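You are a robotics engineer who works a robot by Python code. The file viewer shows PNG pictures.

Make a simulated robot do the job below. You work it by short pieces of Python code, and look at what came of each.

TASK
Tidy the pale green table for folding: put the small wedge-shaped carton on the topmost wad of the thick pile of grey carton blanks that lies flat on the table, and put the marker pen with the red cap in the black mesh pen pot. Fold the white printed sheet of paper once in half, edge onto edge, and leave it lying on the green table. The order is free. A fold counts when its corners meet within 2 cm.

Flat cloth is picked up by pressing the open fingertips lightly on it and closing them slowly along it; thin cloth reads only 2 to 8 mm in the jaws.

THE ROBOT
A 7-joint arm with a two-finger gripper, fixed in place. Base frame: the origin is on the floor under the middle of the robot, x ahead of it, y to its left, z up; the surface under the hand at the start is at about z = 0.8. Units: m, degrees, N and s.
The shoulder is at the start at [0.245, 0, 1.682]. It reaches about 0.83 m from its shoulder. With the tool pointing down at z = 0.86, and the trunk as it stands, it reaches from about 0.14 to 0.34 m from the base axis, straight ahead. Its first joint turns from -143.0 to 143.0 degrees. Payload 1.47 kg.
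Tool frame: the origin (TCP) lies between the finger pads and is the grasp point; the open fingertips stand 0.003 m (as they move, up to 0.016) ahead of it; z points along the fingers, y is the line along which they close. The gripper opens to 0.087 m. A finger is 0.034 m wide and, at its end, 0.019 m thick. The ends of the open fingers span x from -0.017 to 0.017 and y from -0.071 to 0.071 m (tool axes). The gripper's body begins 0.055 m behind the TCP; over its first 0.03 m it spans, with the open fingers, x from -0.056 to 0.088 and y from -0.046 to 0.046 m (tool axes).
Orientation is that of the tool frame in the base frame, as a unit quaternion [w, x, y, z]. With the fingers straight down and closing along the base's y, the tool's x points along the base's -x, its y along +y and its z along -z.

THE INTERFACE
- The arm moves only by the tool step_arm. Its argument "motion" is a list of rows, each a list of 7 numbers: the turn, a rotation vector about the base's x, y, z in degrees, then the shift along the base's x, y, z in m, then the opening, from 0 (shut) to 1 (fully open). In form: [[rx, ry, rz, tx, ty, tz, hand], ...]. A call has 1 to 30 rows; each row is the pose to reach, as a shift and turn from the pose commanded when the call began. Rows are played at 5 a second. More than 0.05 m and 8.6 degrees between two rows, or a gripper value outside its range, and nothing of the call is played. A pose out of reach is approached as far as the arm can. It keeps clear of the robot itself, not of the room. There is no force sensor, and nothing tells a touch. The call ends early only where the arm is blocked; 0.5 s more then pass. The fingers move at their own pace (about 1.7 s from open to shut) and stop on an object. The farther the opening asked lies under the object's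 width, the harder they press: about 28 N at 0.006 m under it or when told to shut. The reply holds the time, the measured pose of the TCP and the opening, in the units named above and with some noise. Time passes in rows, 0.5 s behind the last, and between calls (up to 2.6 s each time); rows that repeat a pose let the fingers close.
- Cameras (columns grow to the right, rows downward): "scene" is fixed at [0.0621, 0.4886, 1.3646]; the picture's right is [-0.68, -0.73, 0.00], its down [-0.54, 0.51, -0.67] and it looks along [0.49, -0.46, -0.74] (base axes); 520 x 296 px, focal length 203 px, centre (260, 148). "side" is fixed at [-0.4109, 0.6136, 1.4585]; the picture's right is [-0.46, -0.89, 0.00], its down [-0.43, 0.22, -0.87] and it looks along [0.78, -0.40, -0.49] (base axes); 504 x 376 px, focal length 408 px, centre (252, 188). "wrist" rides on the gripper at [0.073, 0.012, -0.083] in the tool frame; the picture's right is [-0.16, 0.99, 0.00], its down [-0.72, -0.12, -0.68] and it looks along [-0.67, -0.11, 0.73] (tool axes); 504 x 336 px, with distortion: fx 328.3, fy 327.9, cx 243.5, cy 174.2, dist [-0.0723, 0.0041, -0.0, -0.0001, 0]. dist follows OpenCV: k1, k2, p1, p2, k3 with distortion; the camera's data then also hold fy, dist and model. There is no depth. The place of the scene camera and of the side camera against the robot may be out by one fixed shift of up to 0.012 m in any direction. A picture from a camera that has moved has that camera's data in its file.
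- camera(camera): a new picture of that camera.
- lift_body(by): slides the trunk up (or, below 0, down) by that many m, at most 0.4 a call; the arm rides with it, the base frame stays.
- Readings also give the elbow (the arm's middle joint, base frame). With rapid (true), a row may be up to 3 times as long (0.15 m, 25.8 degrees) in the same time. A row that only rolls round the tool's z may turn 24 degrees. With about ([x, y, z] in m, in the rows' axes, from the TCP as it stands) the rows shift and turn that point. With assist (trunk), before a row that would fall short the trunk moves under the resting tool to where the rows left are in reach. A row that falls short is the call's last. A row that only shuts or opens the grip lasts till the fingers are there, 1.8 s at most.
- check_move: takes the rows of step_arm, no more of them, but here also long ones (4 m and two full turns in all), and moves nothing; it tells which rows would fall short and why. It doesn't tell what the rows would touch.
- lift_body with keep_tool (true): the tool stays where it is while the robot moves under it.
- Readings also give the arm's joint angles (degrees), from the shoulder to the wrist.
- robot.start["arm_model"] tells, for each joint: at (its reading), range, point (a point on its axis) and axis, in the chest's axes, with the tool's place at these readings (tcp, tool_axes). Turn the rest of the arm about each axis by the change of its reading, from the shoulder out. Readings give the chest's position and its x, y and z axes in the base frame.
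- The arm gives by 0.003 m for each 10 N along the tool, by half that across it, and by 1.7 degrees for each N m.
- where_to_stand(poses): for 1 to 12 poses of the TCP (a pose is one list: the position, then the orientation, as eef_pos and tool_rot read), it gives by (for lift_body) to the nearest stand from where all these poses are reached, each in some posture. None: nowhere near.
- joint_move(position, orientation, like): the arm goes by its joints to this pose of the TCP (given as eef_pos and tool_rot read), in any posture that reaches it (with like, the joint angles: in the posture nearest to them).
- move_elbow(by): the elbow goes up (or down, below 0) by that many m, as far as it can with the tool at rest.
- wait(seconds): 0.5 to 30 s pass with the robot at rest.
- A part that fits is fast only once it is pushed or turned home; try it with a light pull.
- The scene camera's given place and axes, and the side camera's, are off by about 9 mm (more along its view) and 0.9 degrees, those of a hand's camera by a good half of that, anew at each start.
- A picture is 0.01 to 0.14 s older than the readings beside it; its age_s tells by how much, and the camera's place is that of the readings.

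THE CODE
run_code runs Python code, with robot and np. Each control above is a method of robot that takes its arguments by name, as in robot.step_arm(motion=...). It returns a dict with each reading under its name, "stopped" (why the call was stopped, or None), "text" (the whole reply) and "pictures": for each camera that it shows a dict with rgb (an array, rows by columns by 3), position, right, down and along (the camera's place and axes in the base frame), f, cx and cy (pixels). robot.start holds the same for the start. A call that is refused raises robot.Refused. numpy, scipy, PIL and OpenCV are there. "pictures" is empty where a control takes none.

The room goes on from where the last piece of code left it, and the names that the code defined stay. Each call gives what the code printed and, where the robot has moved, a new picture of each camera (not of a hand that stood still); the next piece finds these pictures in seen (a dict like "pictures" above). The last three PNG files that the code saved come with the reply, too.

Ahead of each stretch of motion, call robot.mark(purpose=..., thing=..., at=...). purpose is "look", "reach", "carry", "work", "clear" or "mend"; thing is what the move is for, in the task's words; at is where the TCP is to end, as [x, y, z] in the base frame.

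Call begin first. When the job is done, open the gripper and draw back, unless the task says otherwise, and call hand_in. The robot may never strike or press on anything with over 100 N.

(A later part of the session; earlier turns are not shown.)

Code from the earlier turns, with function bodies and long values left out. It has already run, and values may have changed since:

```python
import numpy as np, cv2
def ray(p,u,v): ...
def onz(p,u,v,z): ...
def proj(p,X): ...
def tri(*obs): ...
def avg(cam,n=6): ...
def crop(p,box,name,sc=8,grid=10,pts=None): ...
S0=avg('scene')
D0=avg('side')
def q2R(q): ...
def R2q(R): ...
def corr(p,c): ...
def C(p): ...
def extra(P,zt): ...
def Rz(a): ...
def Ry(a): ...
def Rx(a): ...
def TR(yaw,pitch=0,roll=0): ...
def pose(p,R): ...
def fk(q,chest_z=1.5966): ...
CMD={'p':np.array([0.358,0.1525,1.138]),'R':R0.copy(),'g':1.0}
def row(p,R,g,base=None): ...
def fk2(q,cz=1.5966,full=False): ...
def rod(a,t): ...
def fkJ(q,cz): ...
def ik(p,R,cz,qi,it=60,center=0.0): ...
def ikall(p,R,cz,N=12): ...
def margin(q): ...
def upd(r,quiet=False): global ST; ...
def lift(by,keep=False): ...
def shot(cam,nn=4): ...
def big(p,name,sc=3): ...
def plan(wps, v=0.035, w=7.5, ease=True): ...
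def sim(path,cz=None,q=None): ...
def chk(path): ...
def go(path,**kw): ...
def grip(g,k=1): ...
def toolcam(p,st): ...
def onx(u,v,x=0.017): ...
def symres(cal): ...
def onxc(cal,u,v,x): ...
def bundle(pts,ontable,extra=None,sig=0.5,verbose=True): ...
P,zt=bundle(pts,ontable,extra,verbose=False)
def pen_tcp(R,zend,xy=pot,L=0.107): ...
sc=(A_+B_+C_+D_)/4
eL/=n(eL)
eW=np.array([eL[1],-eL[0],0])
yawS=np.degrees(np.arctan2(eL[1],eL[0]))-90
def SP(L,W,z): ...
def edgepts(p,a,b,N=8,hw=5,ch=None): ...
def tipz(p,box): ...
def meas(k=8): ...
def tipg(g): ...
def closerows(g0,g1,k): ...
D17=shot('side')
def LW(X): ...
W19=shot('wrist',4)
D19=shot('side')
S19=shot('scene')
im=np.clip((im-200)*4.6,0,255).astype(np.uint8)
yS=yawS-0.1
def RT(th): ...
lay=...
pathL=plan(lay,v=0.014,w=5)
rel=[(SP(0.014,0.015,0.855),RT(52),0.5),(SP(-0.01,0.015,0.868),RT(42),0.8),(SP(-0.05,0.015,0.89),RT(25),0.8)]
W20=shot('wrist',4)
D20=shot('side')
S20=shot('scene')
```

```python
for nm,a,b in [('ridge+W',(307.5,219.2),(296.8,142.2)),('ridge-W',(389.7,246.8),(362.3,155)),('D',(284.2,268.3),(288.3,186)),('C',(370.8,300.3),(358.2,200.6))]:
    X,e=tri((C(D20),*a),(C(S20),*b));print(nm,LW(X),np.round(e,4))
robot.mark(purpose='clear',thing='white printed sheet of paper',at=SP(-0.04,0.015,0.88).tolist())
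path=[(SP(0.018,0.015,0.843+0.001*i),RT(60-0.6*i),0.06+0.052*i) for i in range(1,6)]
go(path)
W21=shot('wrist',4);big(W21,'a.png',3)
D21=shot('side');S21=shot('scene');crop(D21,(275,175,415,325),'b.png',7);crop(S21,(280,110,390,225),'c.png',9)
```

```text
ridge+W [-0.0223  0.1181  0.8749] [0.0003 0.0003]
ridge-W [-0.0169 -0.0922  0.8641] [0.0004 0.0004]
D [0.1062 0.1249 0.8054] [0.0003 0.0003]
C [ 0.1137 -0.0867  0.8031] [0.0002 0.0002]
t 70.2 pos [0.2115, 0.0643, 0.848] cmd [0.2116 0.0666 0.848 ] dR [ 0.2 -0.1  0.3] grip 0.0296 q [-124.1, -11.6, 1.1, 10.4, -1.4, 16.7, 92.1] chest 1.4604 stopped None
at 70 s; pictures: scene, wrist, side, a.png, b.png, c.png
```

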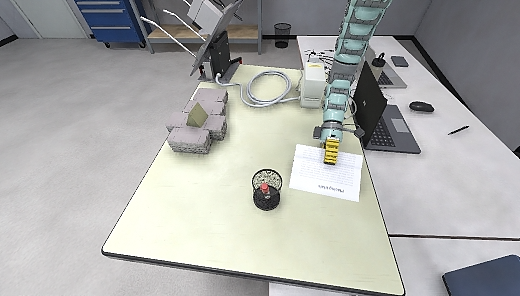

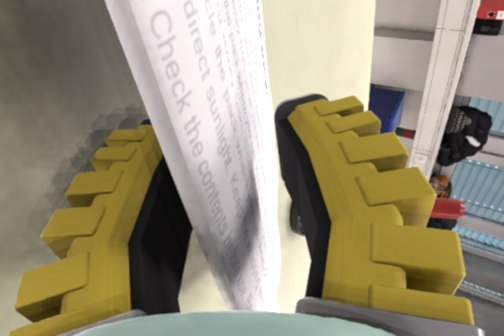

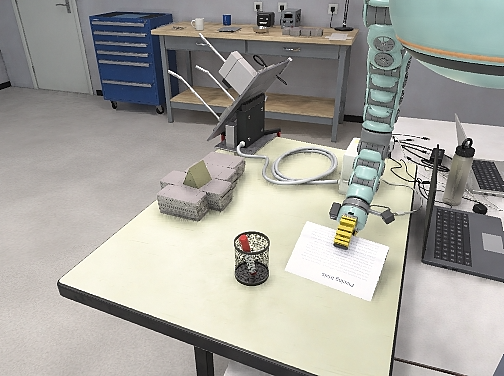

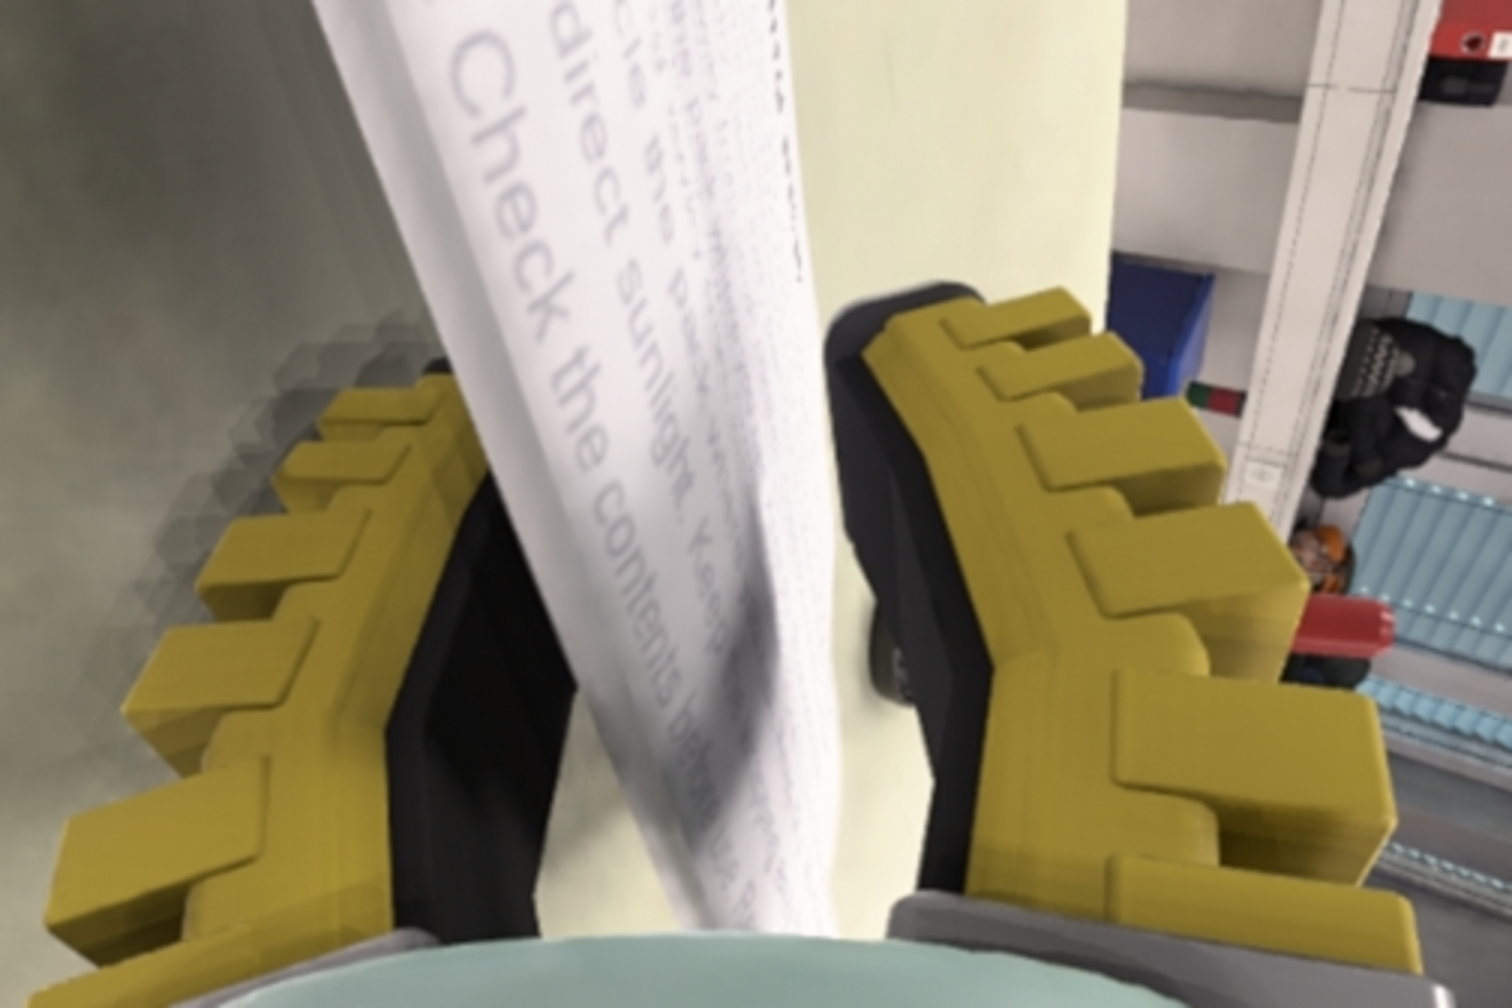

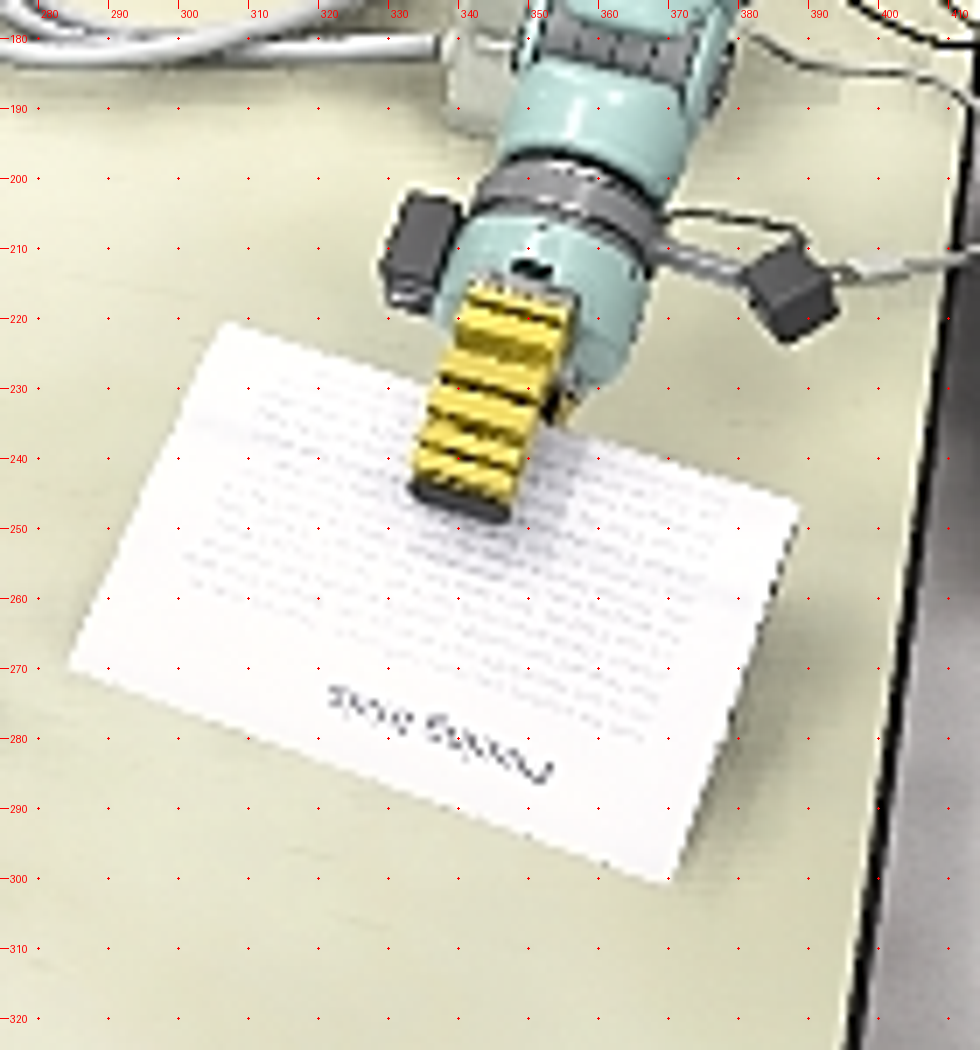

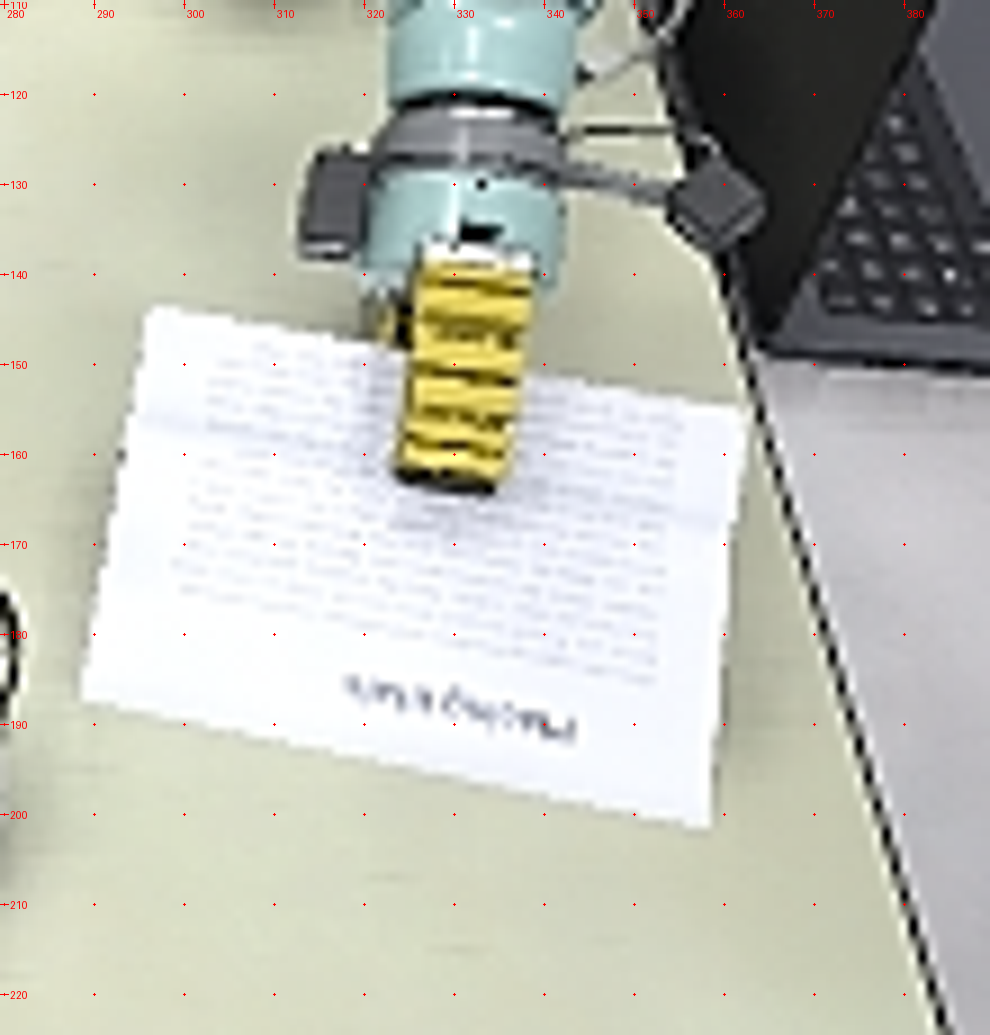

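```python
path=plan([(SP(0.008,0.015,0.853),RT(47),0.55),(SP(-0.014,0.015,0.851),RT(32),0.72),(SP(-0.04,0.015,0.856),RT(18),0.72)],v=0.009,w=4.5)
for p,R,g in path: print(LW(p),np.degrees(np.arcsin(R[:,2]@eL)).round(1),round(g,3))
r=chk(path)
if 'every row' in r['text']: go(path)
W22=shot('wrist',4);big(W22,'a.png',3)
D22=shot('side');S22=shot('scene');crop(D22,(275,175,415,325),'b.png',7);crop(S22,(280,110,390,225),'c.png',9)
```

```text
[0.0163 0.015  0.8495] 55.0 0.367
[0.0123 0.015  0.852 ] 50.9 0.46
[0.0078 0.015  0.853 ] 46.8 0.552
[0.0026 0.015  0.8526] 42.8 0.598
[-0.0033  0.015   0.8518] 38.7 0.644
[-0.0097  0.015   0.8512] 34.7 0.69
[-0.0163  0.015   0.8511] 30.6 0.72
[-0.0235  0.015   0.8519] 26.5 0.72
[-0.0311  0.015   0.8536] 22.5 0.72
[-0.0371  0.015   0.8552] 19.4 0.72
[-0.04   0.015  0.856] 18.0 0.72
check: every row is in reach
t 73.2 pos [0.2427, 0.0175, 0.8557] cmd [0.2453 0.0194 0.856 ] dR [-0.1  0.3 -0. ] grip 0.0635 q [-123.1, -18.5, 3.2, 26.3, 5.2, -10.5, 89.4] chest 1.461 stopped None
at 73 s; pictures: scene, wrist, side, a.png, b.png, c.png
```

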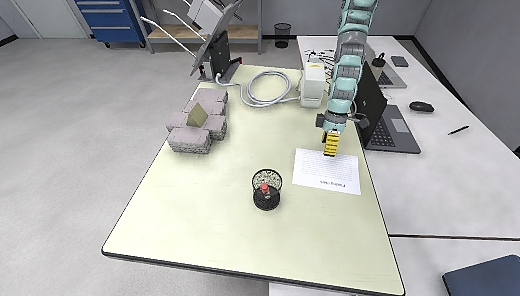

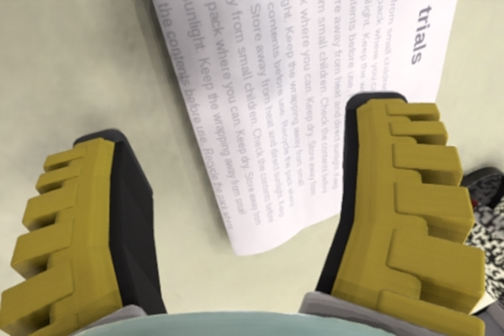

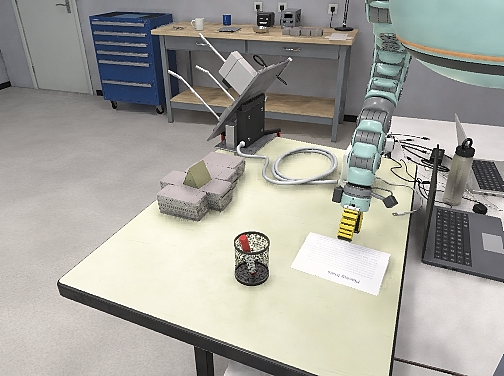

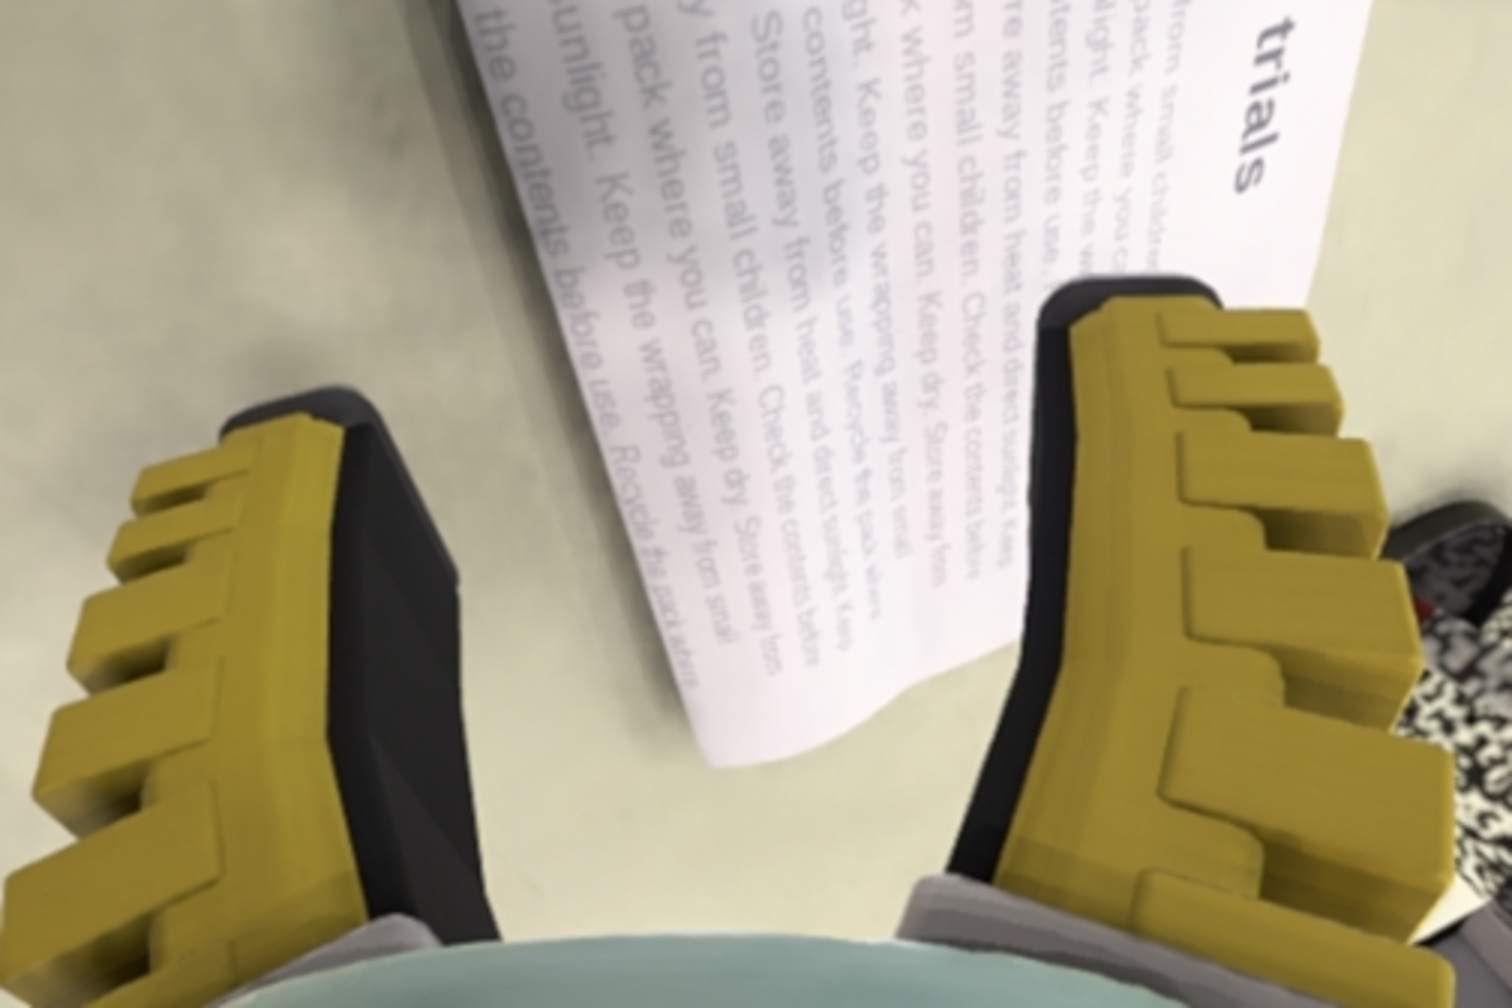

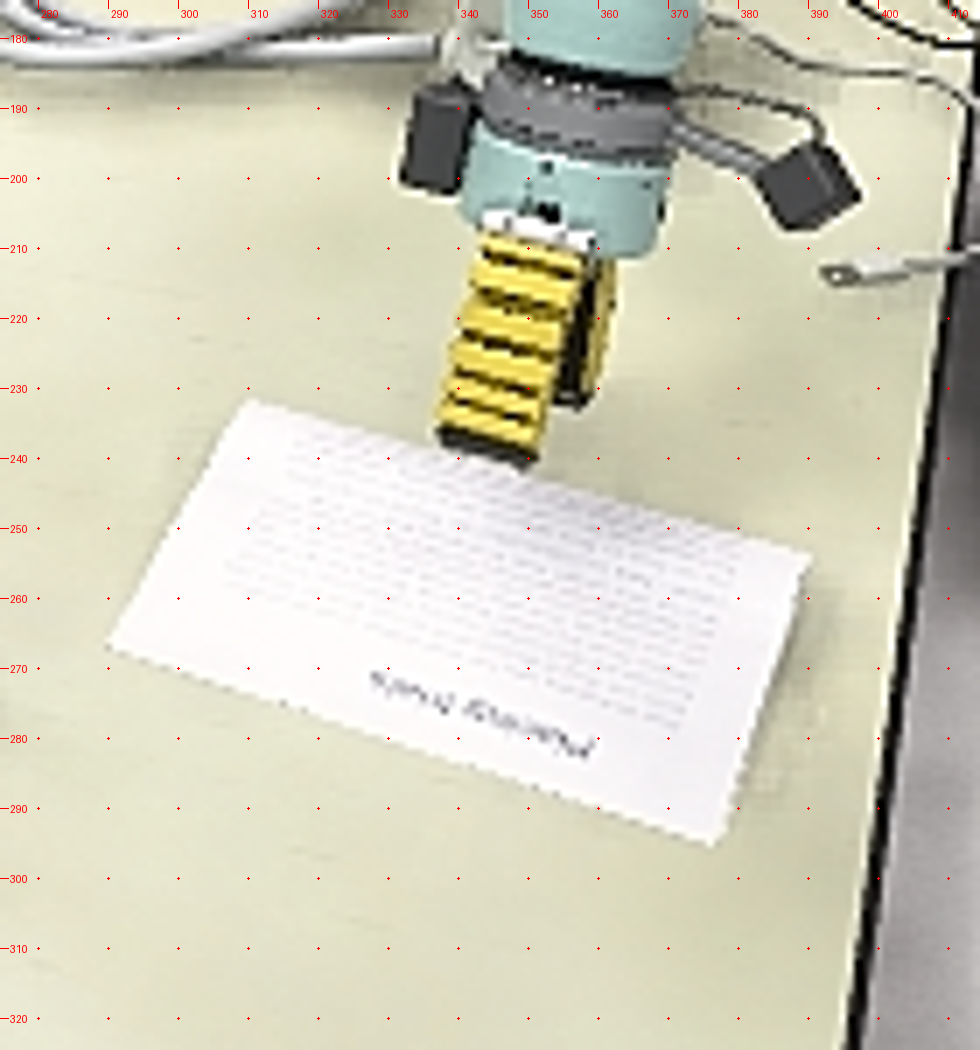

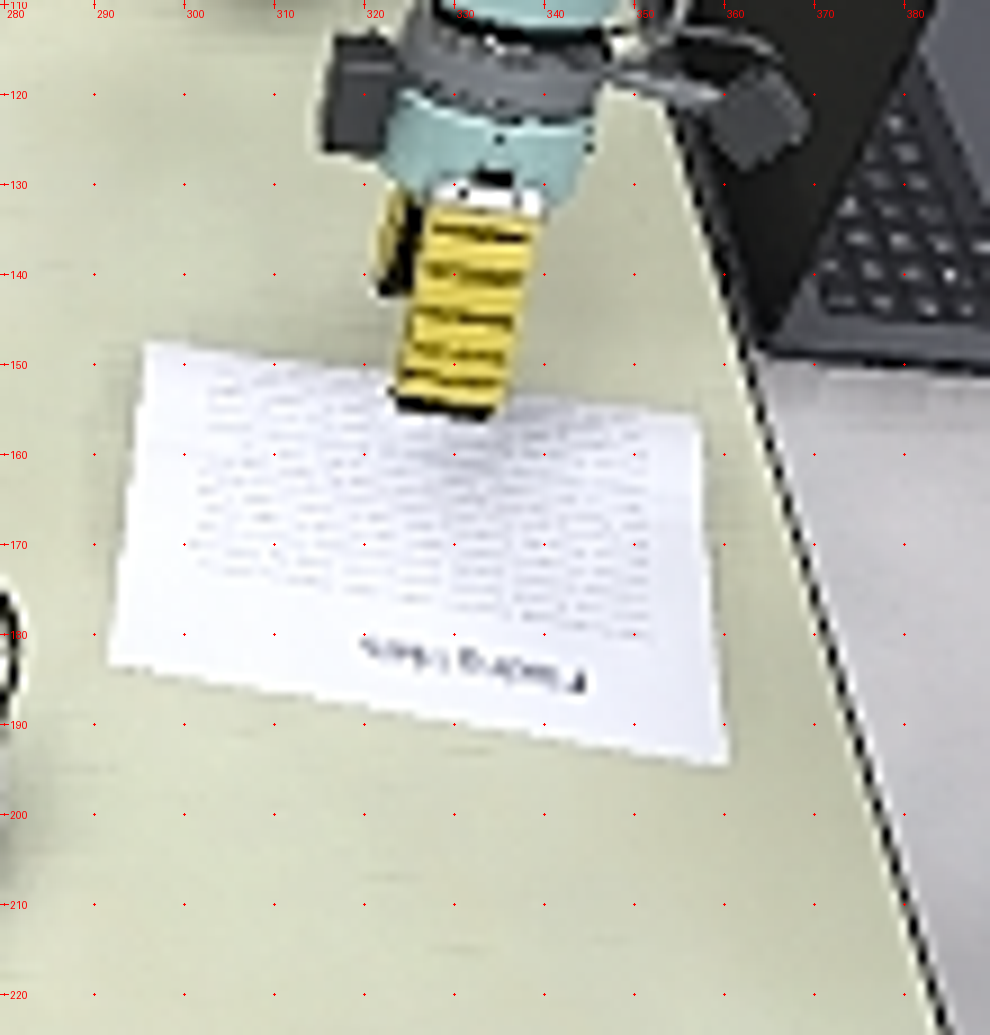

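```python
for nm,a,b in [('ridge+W',(309.8,231.3),(295.6,147.2)),('ridge-W',(390.7,253.6),(357.2,155.7)),('D',(289.7,267),(291.3,183.3)),('C',(376.6,295.6),(360.7,194.7))]:
    X,e=tri((C(D22),*a),(C(S22),*b));print(nm,LW(X),np.round(e,4))
X,e=tri((C(D22),309.8,231.3),(C(S22),295.6,147.2),(C(W22),236,255));print('ridge+W 3',LW(X),e)
for q in [(236,255),(255,253),(280,244),(300,230),(320,221),(339,213)]:
    o,d=ray(C(W22),*q);t=(0.1145-(o-sc)@eW)/(d@eW);print(q,LW(o+t*d))
print('edge',LW(onz(C(W22),456,0,0.806)),LW(onz(C(W22),436,100,0.806)))
im=W22['rgb'].astype(float);im=np.clip((im-150)*2.6,0,255).astype(np.uint8)
crop(im,(380,0,504,120),'a.png',8)
im=D22['rgb'].astype(float);im=np.clip((im-200)*4.6,0,255).astype(np.uint8)
crop(im,(280,220,400,305),'b.png',10)
```

```text
ridge+W [-0.0494  0.1179  0.8201] [0.0005 0.0005]
ridge-W [-0.0509 -0.0947  0.8207] [0.0002 0.0002]
D [0.0922 0.1164 0.8023] [0.0004 0.0004]
C [ 0.0931 -0.0953  0.8041] [0.0007 0.0007]
ridge+W 3 [-0.0511  0.118   0.8183] [np.float64(0.0007907283149464994), np.float64(0.0005929888854177616), np.float64(0.0005471382402806673)]
(236, 255) [-0.051   0.1145  0.8201]
(255, 253) [-0.0397  0.1145  0.8236]
(280, 244) [-0.0233  0.1145  0.8239]
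(300, 230) [-0.0077  0.1145  0.8195]
(320, 221) [0.0069 0.1145 0.8185]
(339, 213) [0.0209 0.1145 0.818 ]
edge [0.0904 0.0016 0.806 ] [0.0924 0.0596 0.806 ]
at 73 s; pictures: a.png, b.png
```

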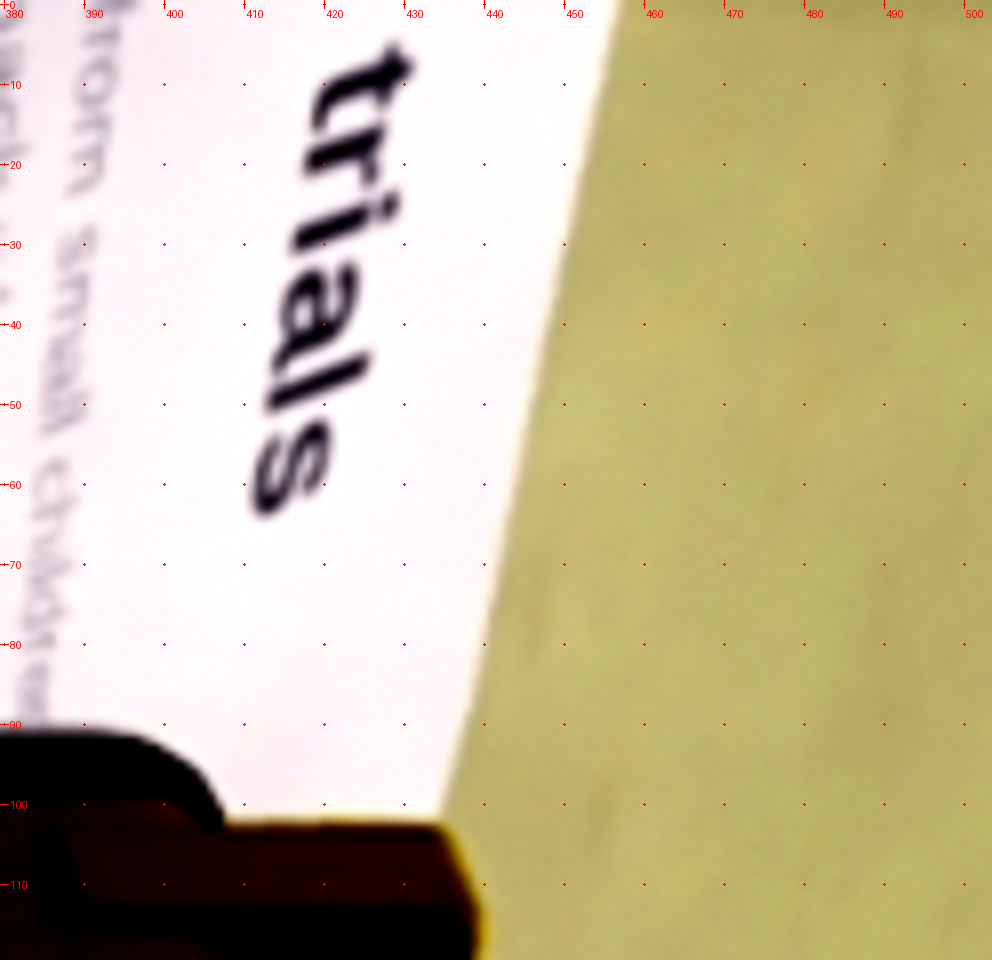

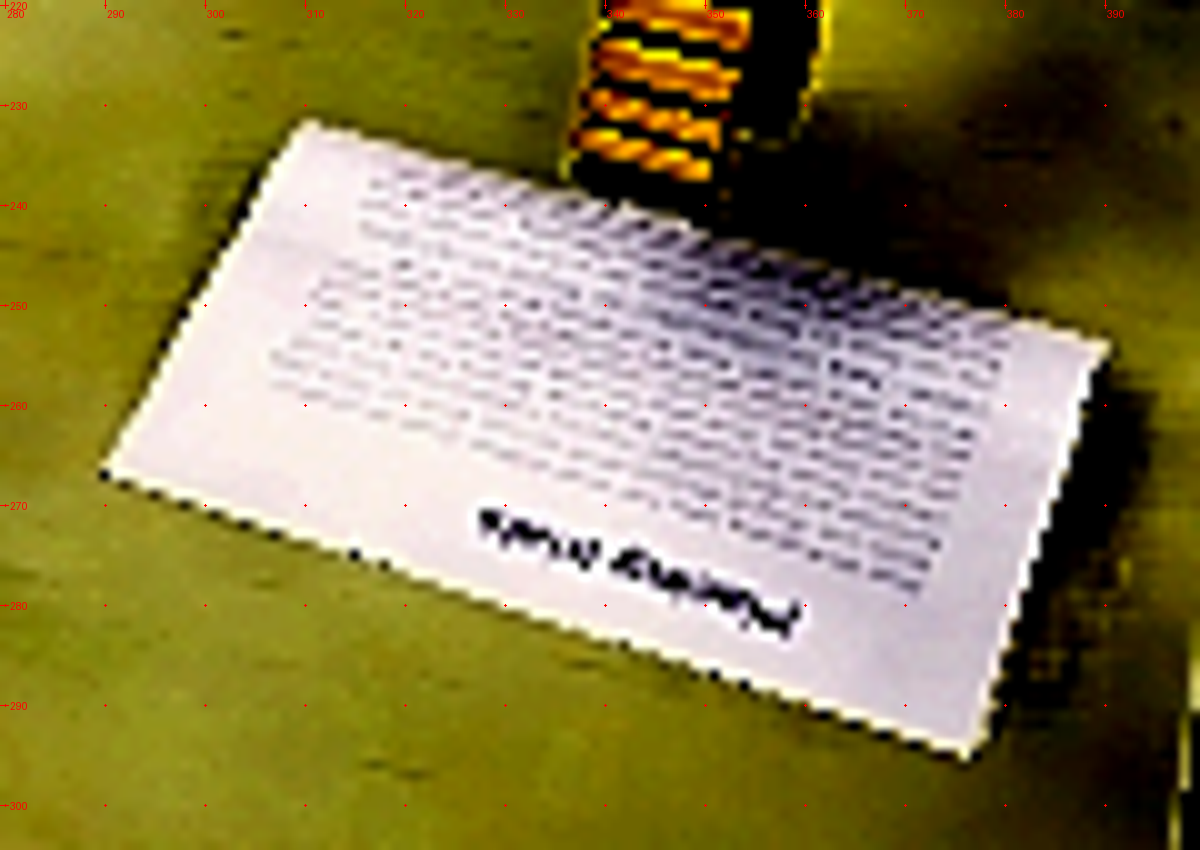

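```python
pr=SP(-0.0185,0.013,0.815)
robot.mark(purpose='work',thing='white printed sheet of paper',at=pr.tolist())
path=plan([(SP(-0.0185,0.013,0.853),RT(3),0.42)],v=0.008,w=4)
path=[(p,R,g) for (p,R,_),g in zip(path,np.maximum(0.42,0.72-0.1*np.arange(1,len(path)+1)))]
path+=[(SP(-0.0185,0.013,z),RT(3),0.42) for z in (0.846,0.839,0.833,0.828,0.824,0.8205,0.8175,0.815,0.815)]
r=chk(path)
if 'every row' in r['text']: go(path)
W23=shot('wrist',4);big(W23,'a.png',3)
D23=shot('side');S23=shot('scene');crop(D23,(275,175,415,325),'b.png',7);crop(S23,(280,110,390,225),'c.png',9)
```

```text
check: every row is in reach
t 76.5 pos [0.2304, 0.032, 0.8175] cmd [0.2312 0.0357 0.815 ] dR [-0.3 -0.1 -0.1] grip 0.038 q [-117.6, -12.9, 0.7, 23.9, 1.8, -18.1, 82.1] chest 1.4608 stopped None
at 77 s; pictures: scene, wrist, side, a.png, b.png, c.png
```

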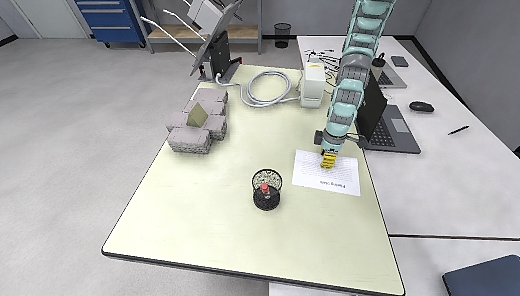

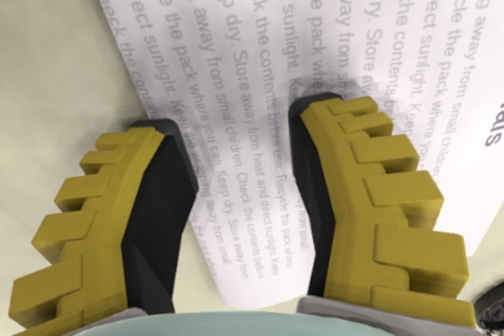

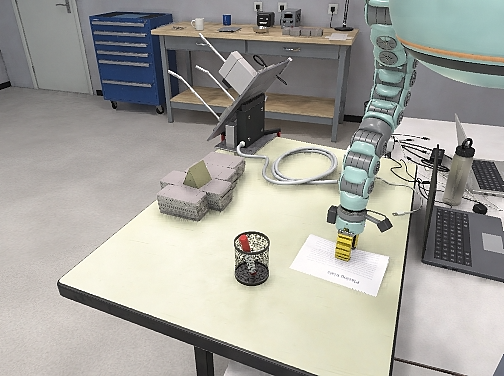

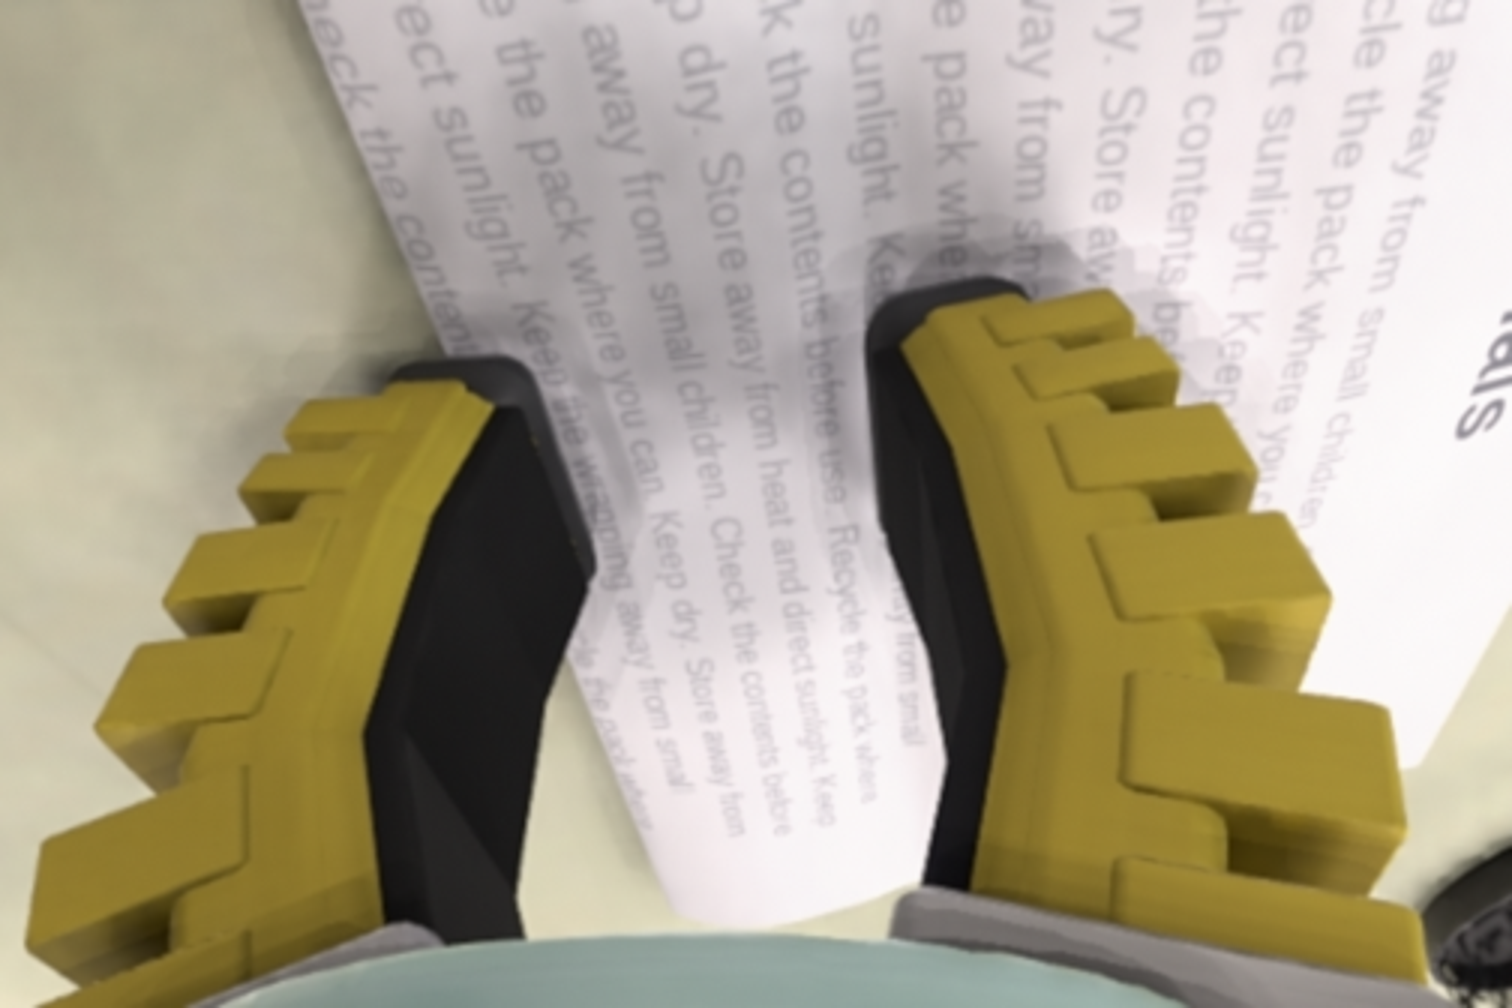

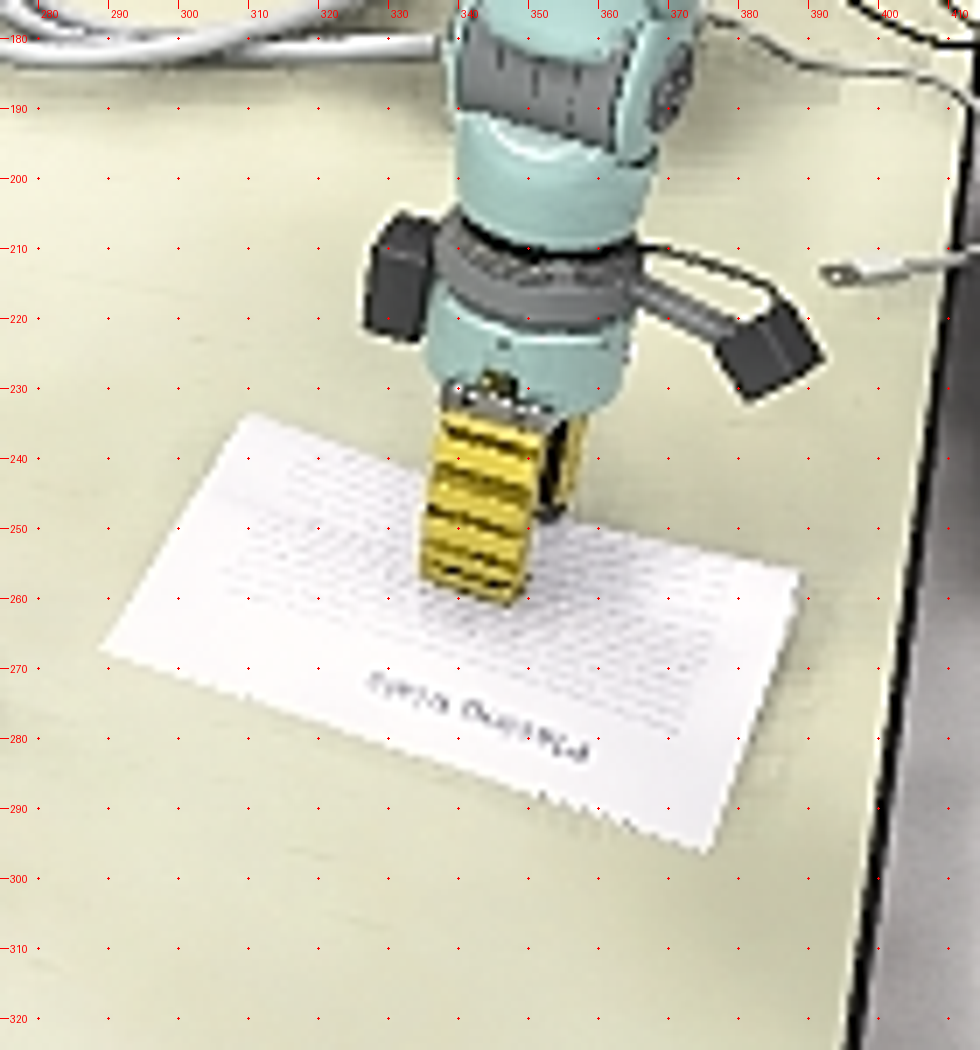

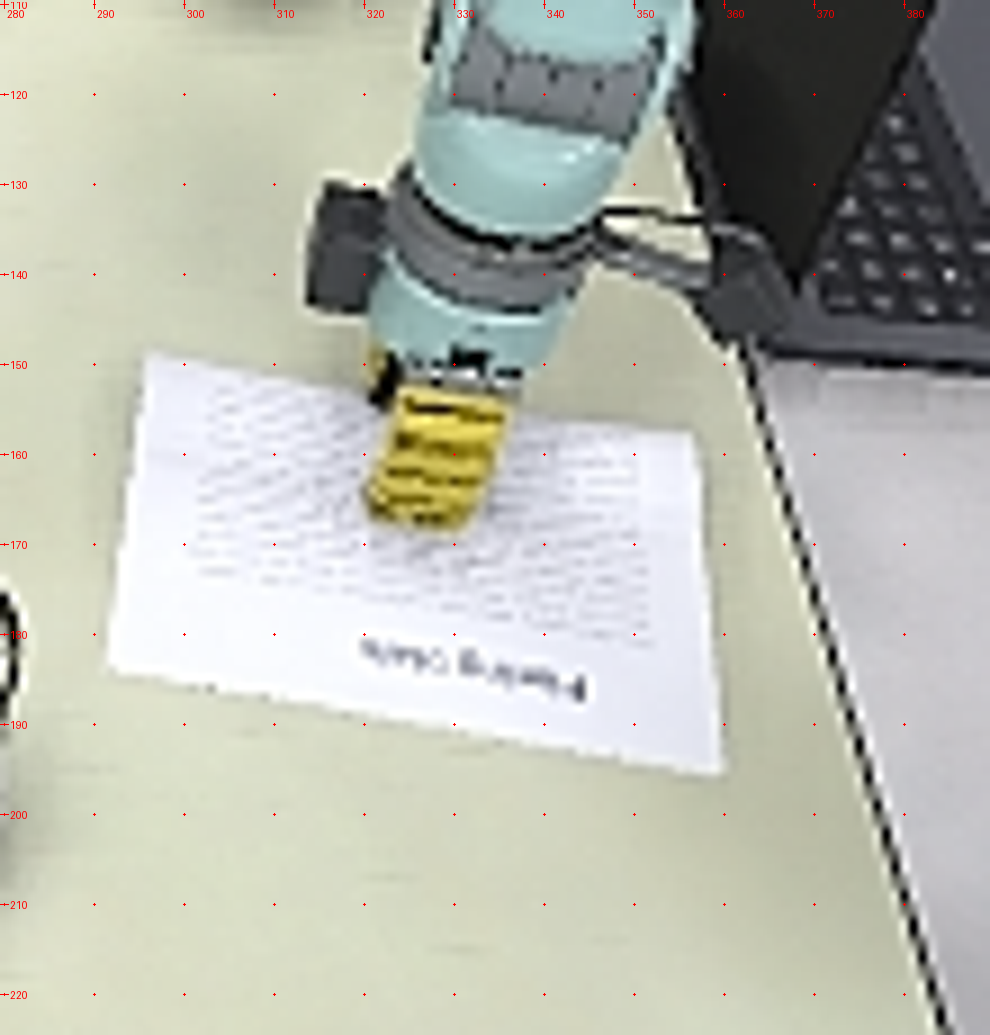

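```python
def hop(W1,L=-0.018,zp=0.8145,zh=0.843):
    W0=(CMD['p']-sc)@eW;d=W1-W0;k=max(2,int(np.ceil(abs(d)/0.03)))
    rows=[(SP(L,W0,0.824),RT(3),0.42),(SP(L,W0+0.04*d,zh-0.005),RT(3),0.42)]
    rows+=[(SP(L,W0+d*(0.04+0.92*i/k),zh),RT(3),0.42) for i in range(1,k+1)]
    rows+=[(SP(L,W1,z),RT(3),0.42) for z in (0.836,0.829,0.823,0.818,zp,zp)]
    return rows
path=hop(-0.060)
robot.mark(purpose='work',thing='white printed sheet of paper',at=path[-1][0].tolist())
r=chk(path)
if 'every row' in r['text']: go(path)
W24=shot('wrist',4);big(W24,'a.png',3)
D24=shot('side');S24=shot('scene');crop(D24,(275,175,415,325),'b.png',7);crop(S24,(280,110,390,225),'c.png',9)
```

```text
check: every row is in reach
t 78.9 pos [0.1695, -0.0091, 0.8163] cmd [ 0.1715 -0.0063  0.8145] dR [-0.3 -0.1 -0. ] grip 0.038 q [-115.8, -13.1, -12.3, 22.5, -23.9, -16.0, 80.0] chest 1.4609 stopped None
at 79 s; pictures: scene, wrist, side, a.png, b.png, c.png
```

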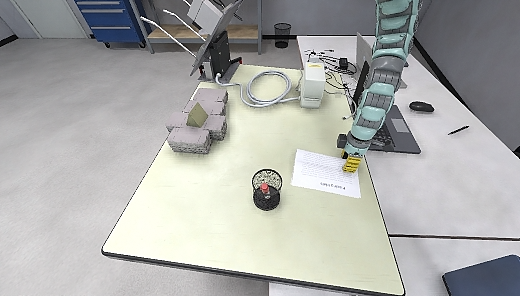

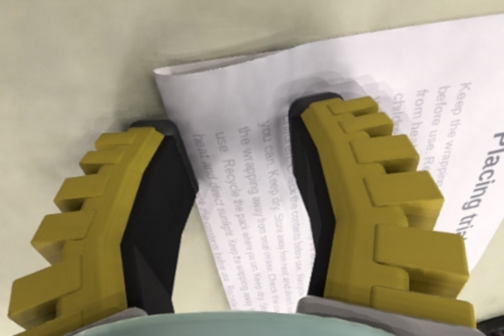

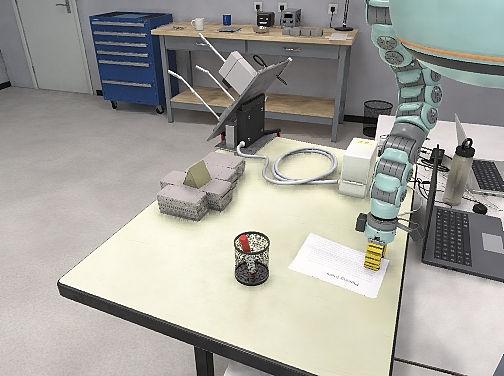

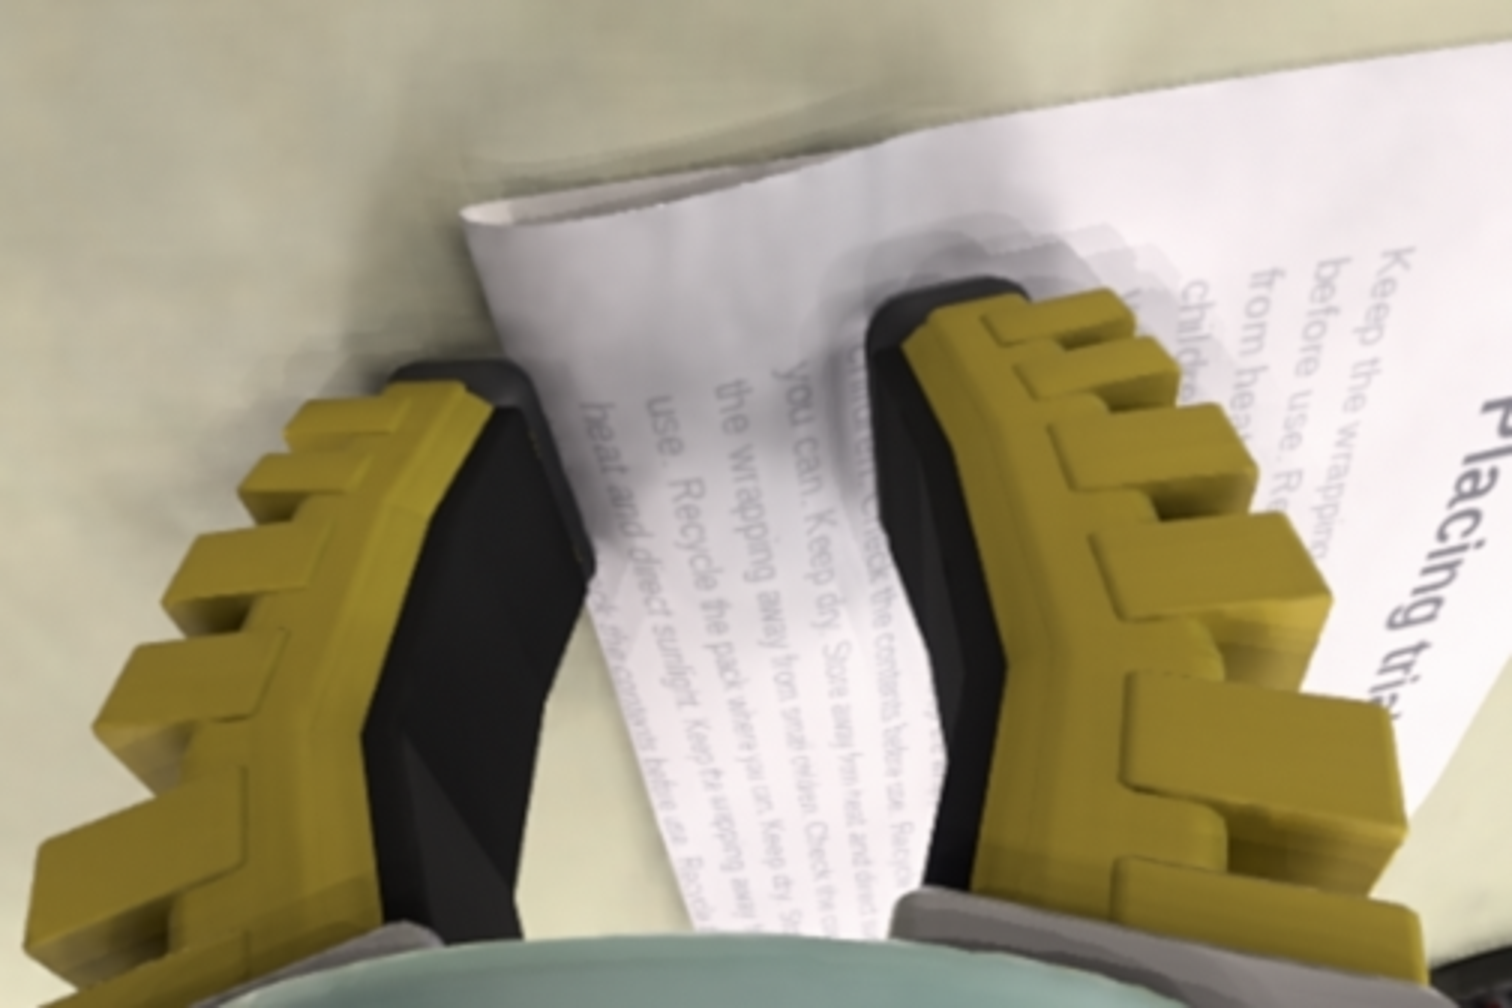

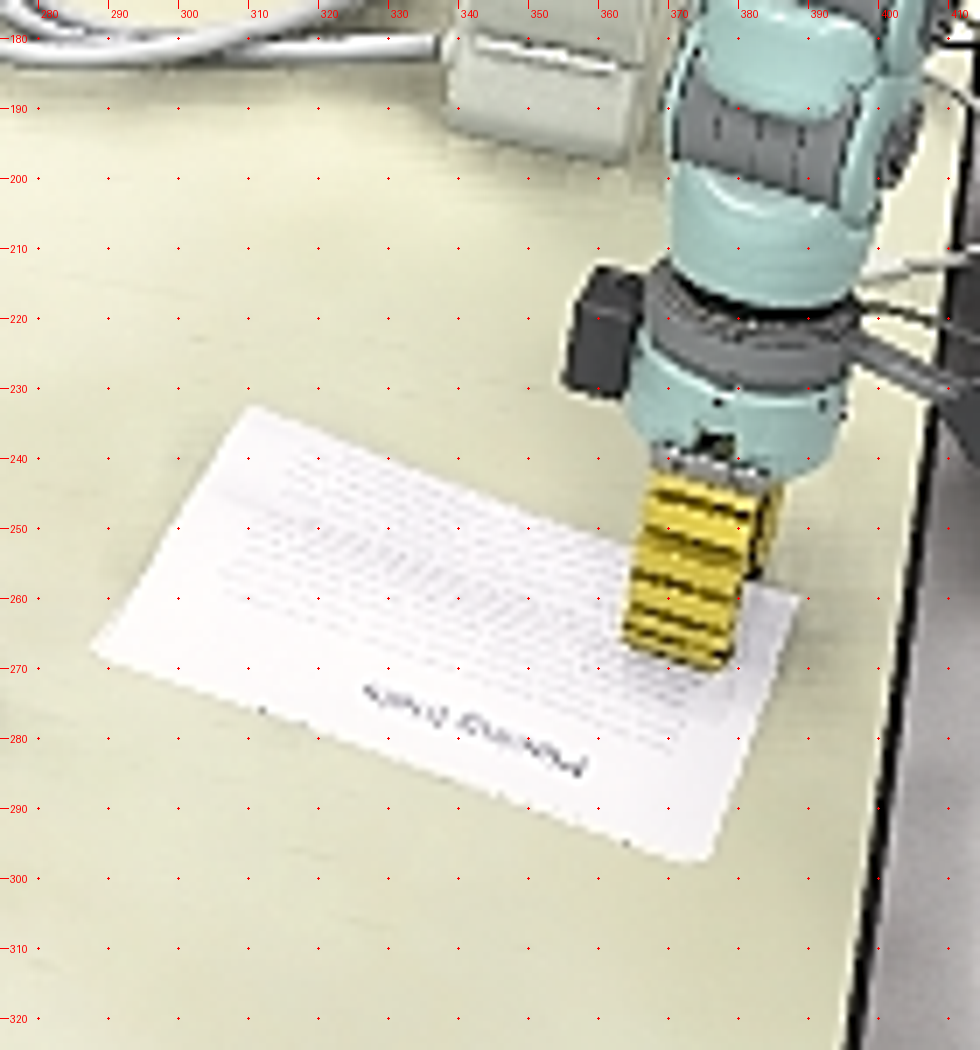

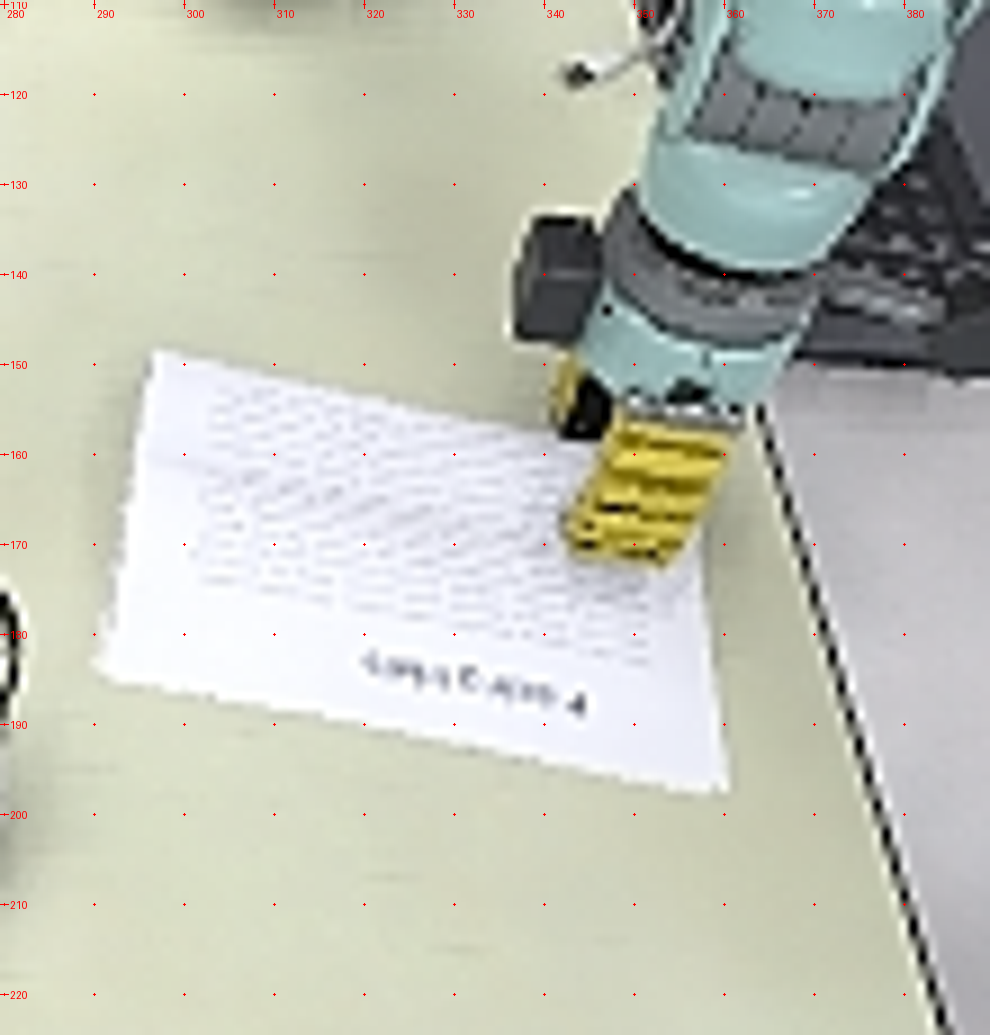

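```python
for nm,a,b in [('ridge+W',(309.8,232.2),(296.5,148.3)),('D',(287.2,267.3),(290,183.5)),('C',(375.8,297.5),(360.7,197.7))]:
    X,e=tri((C(D24),*a),(C(S24),*b));print(nm,LW(X),np.round(e,4))
print('fold -W',LW(onz(C(W24),153,70,0.807)),LW(onz(C(W24),166,118,0.807)),LW(onz(C(W24),199,200,0.807)),LW(onz(C(W24),230,307,0.81)))
print('first press',LW(onz(C(W23),100,0,0.807)),LW(onz(C(W23),148,116,0.807)))
print('finger',LW(np.array(ST['eef_pos'])))
```

```text
ridge+W [-0.0408  0.1146  0.8239] [0.0009 0.0009]
D [0.0945 0.1211 0.8018] [0.0006 0.0006]
C [ 0.1032 -0.0945  0.8056] [0.0007 0.0007]
fold -W [-0.0397 -0.0939  0.807 ] [-0.0412 -0.077   0.807 ] [-0.0406 -0.0364  0.807 ] [-0.0458  0.056   0.81  ]
first press [-0.0481 -0.0424  0.807 ] [-0.0481 -0.0059  0.807 ]
finger [-0.0191 -0.0632  0.8163]
at 79 s; pictures: none, as the robot has not moved
```

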